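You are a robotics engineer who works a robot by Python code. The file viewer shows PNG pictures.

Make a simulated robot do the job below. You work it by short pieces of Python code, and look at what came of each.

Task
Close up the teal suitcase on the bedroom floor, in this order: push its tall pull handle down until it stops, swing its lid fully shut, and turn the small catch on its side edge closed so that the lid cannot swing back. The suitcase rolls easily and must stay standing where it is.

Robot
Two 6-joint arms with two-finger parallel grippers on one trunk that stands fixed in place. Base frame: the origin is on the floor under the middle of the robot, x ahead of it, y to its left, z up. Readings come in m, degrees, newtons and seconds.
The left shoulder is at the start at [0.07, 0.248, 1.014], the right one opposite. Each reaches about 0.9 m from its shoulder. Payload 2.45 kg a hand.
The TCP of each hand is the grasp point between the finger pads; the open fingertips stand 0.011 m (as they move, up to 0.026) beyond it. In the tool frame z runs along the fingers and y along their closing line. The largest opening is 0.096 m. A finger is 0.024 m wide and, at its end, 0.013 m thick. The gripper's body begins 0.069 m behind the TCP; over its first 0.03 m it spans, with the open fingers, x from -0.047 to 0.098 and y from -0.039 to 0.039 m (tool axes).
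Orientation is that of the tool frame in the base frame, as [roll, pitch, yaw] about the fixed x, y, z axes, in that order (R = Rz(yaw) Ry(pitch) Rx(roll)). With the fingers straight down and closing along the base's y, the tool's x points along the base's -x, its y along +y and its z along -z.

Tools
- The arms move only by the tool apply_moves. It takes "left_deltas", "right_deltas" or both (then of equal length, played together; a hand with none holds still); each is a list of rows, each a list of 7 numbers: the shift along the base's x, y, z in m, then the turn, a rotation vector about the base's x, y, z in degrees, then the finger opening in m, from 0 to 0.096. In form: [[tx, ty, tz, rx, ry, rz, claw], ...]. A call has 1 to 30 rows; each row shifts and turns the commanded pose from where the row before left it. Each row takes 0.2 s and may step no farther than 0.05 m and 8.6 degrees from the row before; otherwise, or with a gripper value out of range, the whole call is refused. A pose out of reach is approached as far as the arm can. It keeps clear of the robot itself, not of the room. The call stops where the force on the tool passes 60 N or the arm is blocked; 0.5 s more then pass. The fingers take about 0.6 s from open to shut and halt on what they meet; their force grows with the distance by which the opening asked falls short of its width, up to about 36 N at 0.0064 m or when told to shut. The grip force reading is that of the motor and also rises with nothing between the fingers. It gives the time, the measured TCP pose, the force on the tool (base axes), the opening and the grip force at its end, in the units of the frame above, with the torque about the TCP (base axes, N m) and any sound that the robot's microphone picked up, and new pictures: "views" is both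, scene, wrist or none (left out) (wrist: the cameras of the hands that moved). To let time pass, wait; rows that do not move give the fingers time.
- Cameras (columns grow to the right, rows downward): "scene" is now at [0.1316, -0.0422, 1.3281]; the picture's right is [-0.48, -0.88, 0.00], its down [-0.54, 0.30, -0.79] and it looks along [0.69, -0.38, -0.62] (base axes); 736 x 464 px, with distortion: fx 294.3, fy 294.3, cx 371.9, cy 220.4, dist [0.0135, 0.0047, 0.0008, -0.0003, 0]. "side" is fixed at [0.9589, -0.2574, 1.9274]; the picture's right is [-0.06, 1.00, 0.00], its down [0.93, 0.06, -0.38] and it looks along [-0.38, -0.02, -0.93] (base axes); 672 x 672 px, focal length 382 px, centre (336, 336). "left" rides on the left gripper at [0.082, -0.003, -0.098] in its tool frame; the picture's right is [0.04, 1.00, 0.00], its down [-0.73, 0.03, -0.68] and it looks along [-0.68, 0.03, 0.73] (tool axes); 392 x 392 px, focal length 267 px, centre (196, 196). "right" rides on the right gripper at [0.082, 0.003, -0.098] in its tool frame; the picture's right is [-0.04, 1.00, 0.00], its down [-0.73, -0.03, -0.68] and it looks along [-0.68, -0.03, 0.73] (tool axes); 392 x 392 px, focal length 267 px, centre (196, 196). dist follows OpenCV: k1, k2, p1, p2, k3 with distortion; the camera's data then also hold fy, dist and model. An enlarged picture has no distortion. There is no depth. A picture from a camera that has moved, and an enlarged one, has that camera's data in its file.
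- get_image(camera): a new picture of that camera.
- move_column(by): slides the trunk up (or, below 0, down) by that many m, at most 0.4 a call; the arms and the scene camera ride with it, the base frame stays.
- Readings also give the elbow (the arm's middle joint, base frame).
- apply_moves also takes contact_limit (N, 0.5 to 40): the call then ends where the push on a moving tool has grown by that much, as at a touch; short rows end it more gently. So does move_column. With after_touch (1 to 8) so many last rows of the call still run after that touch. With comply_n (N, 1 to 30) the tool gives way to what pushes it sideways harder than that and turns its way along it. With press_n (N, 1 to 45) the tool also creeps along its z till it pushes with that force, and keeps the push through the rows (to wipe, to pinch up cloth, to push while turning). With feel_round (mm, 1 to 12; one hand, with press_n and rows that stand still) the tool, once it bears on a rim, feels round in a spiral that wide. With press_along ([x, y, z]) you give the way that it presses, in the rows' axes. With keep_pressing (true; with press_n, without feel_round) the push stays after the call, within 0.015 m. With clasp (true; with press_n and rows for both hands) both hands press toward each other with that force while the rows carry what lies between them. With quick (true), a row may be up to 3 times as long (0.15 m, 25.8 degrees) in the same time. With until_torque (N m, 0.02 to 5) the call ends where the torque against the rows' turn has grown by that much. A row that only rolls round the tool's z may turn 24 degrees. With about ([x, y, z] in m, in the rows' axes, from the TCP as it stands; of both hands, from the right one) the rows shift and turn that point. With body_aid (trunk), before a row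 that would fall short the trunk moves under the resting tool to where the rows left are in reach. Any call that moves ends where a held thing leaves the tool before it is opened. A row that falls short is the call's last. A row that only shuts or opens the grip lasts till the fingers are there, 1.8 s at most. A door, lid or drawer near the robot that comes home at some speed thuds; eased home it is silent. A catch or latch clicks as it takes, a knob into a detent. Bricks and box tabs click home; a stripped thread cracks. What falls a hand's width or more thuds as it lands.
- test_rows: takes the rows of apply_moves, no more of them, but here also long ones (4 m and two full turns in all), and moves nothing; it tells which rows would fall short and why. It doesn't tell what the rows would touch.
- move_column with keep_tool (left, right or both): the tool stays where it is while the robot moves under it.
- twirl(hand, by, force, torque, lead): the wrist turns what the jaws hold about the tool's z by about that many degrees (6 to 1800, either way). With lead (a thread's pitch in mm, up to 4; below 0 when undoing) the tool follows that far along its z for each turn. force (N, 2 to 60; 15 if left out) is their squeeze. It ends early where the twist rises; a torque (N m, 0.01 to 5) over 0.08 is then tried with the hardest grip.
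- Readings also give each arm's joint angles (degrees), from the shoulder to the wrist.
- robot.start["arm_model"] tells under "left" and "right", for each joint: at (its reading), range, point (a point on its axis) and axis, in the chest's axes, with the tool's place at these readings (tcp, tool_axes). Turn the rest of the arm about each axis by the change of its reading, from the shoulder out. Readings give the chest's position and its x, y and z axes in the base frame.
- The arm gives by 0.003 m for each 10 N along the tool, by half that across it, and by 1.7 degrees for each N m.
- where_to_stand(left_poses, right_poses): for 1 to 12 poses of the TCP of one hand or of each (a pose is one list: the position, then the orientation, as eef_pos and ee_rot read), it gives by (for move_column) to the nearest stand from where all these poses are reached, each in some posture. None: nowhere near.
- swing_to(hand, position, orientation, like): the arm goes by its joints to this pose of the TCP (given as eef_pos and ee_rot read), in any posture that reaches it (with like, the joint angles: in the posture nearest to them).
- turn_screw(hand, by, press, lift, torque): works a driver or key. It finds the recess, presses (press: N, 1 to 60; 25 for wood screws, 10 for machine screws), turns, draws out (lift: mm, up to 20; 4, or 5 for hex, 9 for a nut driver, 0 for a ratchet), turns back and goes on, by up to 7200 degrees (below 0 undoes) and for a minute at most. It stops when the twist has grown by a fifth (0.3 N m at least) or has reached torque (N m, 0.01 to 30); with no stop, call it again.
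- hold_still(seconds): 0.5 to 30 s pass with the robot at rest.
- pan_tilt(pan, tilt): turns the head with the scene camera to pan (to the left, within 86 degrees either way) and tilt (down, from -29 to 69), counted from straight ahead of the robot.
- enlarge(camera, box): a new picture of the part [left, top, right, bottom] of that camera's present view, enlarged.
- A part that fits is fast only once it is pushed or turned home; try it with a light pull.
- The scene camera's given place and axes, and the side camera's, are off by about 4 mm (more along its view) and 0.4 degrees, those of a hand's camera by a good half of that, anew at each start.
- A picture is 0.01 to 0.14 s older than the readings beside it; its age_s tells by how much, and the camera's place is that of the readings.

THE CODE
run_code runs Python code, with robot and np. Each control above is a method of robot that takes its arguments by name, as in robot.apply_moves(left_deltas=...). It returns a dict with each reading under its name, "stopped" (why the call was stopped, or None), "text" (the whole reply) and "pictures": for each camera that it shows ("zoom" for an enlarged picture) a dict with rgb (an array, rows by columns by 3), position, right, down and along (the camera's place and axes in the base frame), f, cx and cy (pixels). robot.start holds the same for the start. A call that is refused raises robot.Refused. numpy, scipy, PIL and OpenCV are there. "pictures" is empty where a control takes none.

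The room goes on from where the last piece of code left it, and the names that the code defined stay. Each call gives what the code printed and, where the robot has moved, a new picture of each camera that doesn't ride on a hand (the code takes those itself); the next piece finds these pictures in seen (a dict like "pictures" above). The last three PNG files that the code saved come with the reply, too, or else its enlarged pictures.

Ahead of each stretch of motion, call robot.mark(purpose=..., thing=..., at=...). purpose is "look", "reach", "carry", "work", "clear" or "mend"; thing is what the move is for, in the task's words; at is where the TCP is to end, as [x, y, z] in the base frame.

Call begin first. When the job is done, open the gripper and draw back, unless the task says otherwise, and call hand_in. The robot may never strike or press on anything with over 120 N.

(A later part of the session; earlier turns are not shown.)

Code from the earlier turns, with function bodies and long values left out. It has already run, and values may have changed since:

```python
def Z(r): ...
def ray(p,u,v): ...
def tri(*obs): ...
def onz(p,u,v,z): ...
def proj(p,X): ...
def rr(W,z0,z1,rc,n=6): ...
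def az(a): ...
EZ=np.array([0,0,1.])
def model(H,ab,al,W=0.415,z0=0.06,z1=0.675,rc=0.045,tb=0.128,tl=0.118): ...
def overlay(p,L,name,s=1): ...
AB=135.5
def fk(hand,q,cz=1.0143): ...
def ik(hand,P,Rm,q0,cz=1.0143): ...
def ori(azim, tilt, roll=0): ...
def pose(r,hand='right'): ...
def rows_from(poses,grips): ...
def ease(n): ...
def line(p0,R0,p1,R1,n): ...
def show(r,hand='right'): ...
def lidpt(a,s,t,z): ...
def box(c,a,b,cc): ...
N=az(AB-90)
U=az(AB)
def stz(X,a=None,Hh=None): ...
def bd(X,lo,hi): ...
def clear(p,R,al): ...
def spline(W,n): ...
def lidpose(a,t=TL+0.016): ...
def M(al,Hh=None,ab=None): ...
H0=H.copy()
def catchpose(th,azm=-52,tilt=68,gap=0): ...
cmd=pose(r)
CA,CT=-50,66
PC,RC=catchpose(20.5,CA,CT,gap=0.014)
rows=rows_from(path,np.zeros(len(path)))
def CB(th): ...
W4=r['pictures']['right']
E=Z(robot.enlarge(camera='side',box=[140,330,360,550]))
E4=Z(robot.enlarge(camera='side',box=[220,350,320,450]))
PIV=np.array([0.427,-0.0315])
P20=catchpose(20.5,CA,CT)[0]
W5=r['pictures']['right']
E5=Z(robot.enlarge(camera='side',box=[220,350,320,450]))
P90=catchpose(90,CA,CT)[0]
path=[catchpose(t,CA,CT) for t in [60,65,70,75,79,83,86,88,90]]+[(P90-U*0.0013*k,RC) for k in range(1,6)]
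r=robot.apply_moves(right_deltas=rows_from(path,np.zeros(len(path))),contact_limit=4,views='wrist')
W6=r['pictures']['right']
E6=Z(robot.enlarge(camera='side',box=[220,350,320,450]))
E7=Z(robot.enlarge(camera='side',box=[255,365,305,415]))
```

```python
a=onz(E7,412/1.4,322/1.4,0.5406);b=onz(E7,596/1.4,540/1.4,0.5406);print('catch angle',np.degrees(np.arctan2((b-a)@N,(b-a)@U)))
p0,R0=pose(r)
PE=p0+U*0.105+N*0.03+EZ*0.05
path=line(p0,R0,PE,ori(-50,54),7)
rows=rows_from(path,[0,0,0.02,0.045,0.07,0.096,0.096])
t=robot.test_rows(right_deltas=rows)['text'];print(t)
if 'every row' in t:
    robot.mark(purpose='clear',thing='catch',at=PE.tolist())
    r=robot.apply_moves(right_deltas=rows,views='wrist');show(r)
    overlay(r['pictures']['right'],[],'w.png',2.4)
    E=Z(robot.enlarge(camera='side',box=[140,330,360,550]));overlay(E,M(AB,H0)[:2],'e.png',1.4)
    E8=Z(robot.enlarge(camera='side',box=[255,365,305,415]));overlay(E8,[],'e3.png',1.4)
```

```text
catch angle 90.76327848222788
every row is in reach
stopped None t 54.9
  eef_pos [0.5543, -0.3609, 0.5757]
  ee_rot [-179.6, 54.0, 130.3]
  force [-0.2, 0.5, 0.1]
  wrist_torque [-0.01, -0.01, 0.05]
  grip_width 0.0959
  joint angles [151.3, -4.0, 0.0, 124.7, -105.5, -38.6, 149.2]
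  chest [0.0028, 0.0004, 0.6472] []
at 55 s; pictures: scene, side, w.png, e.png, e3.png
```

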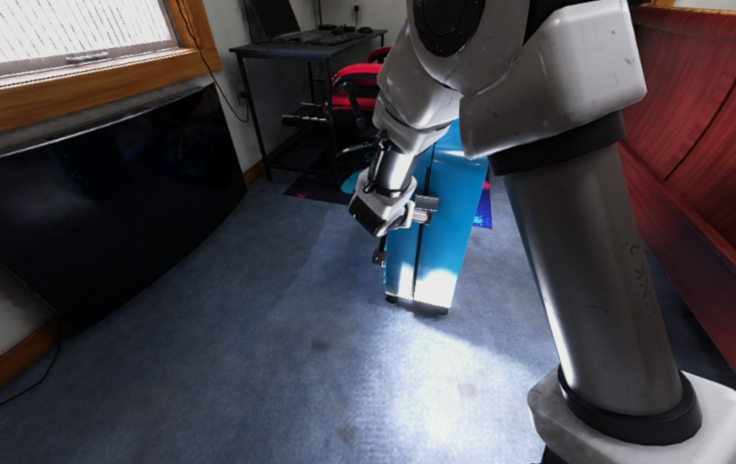

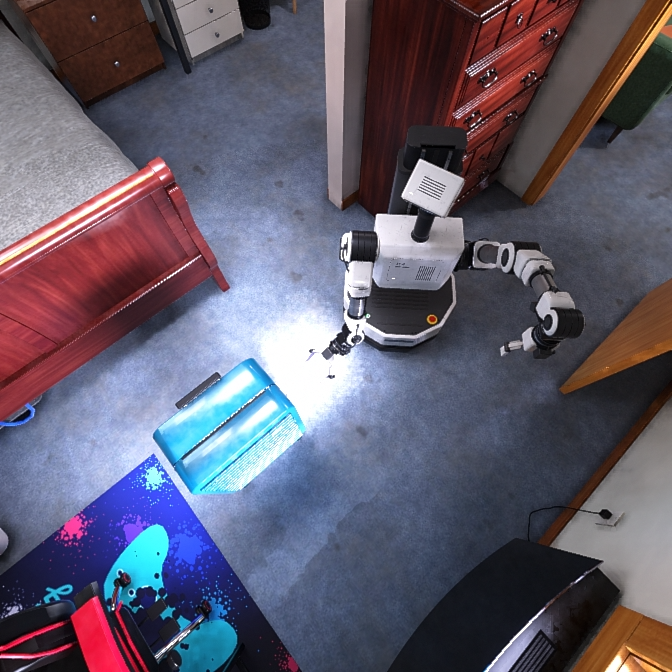

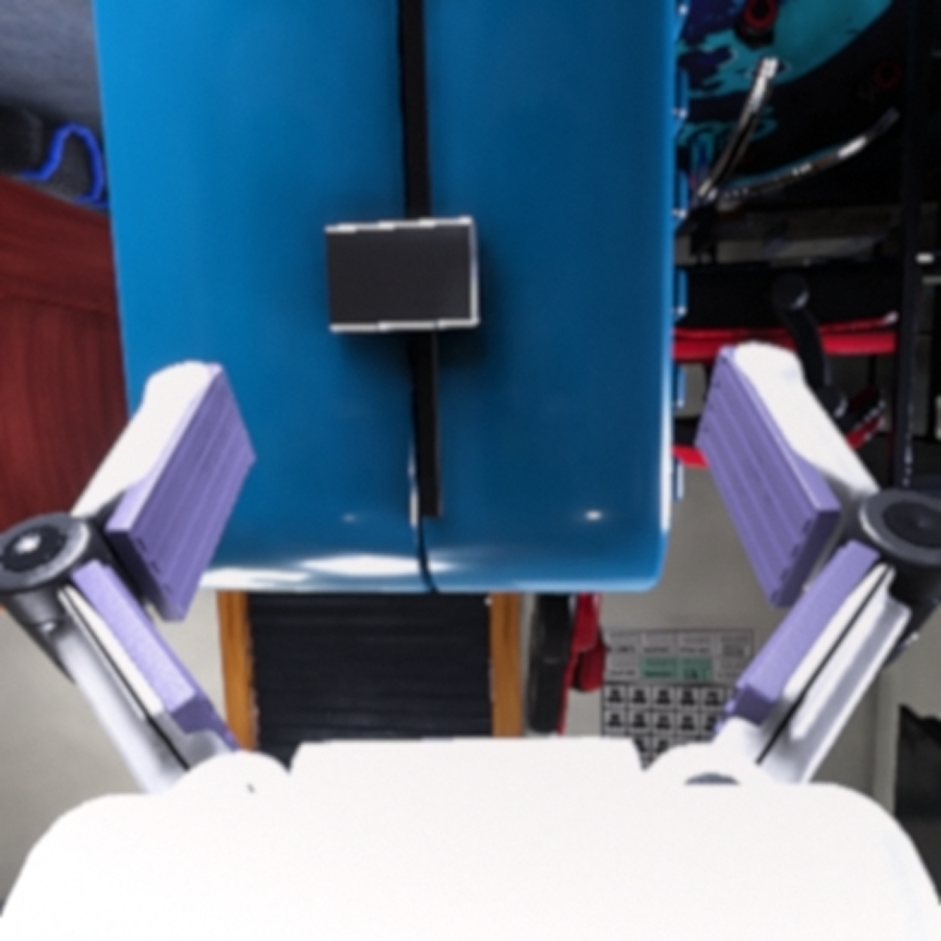

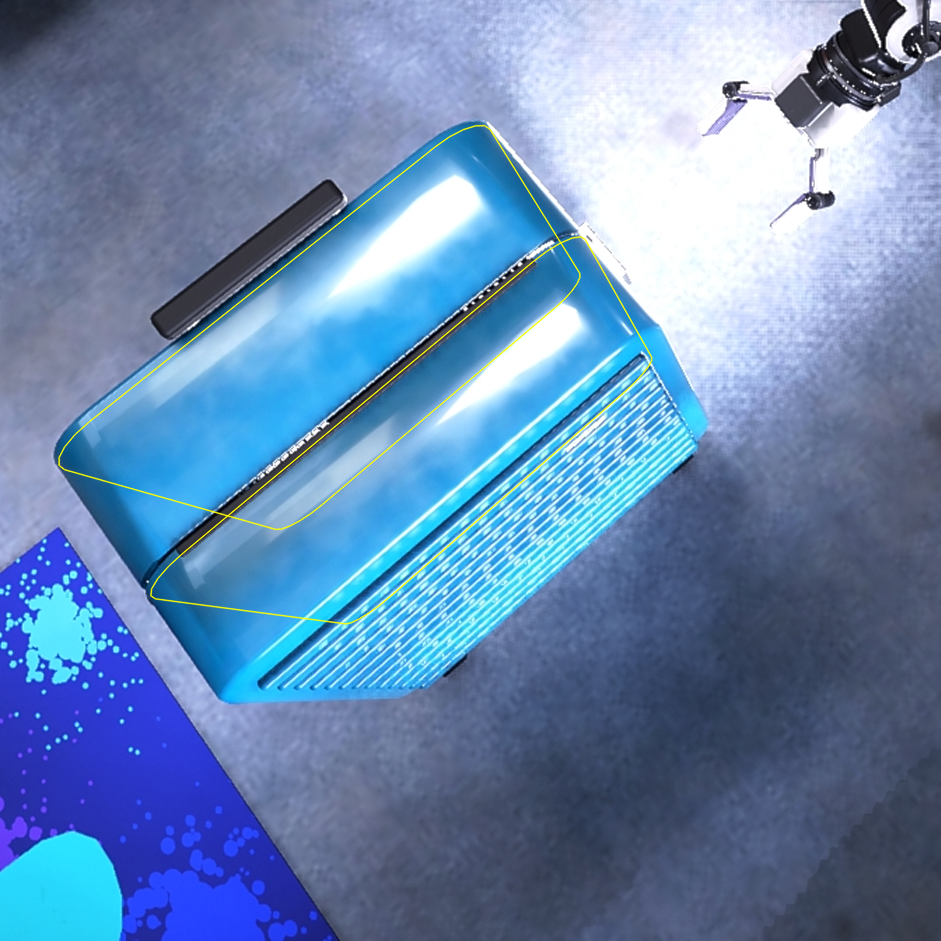

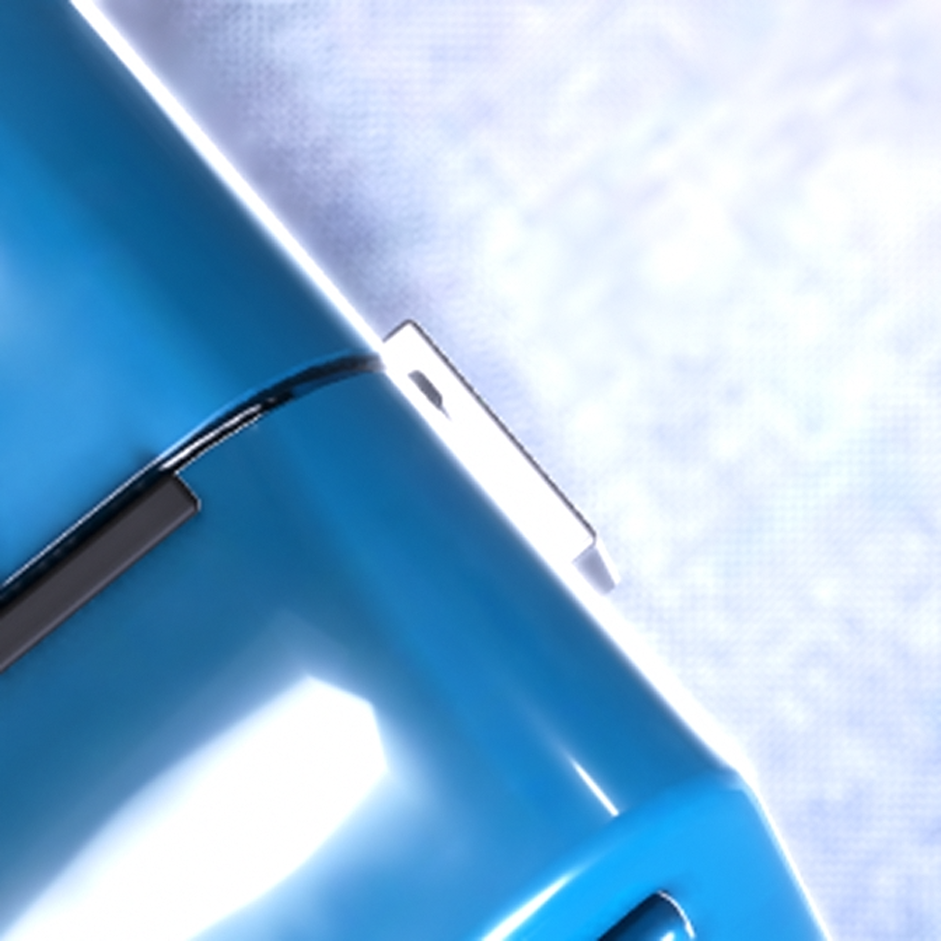

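Request:
hand_in()

```text
Handed in.
```

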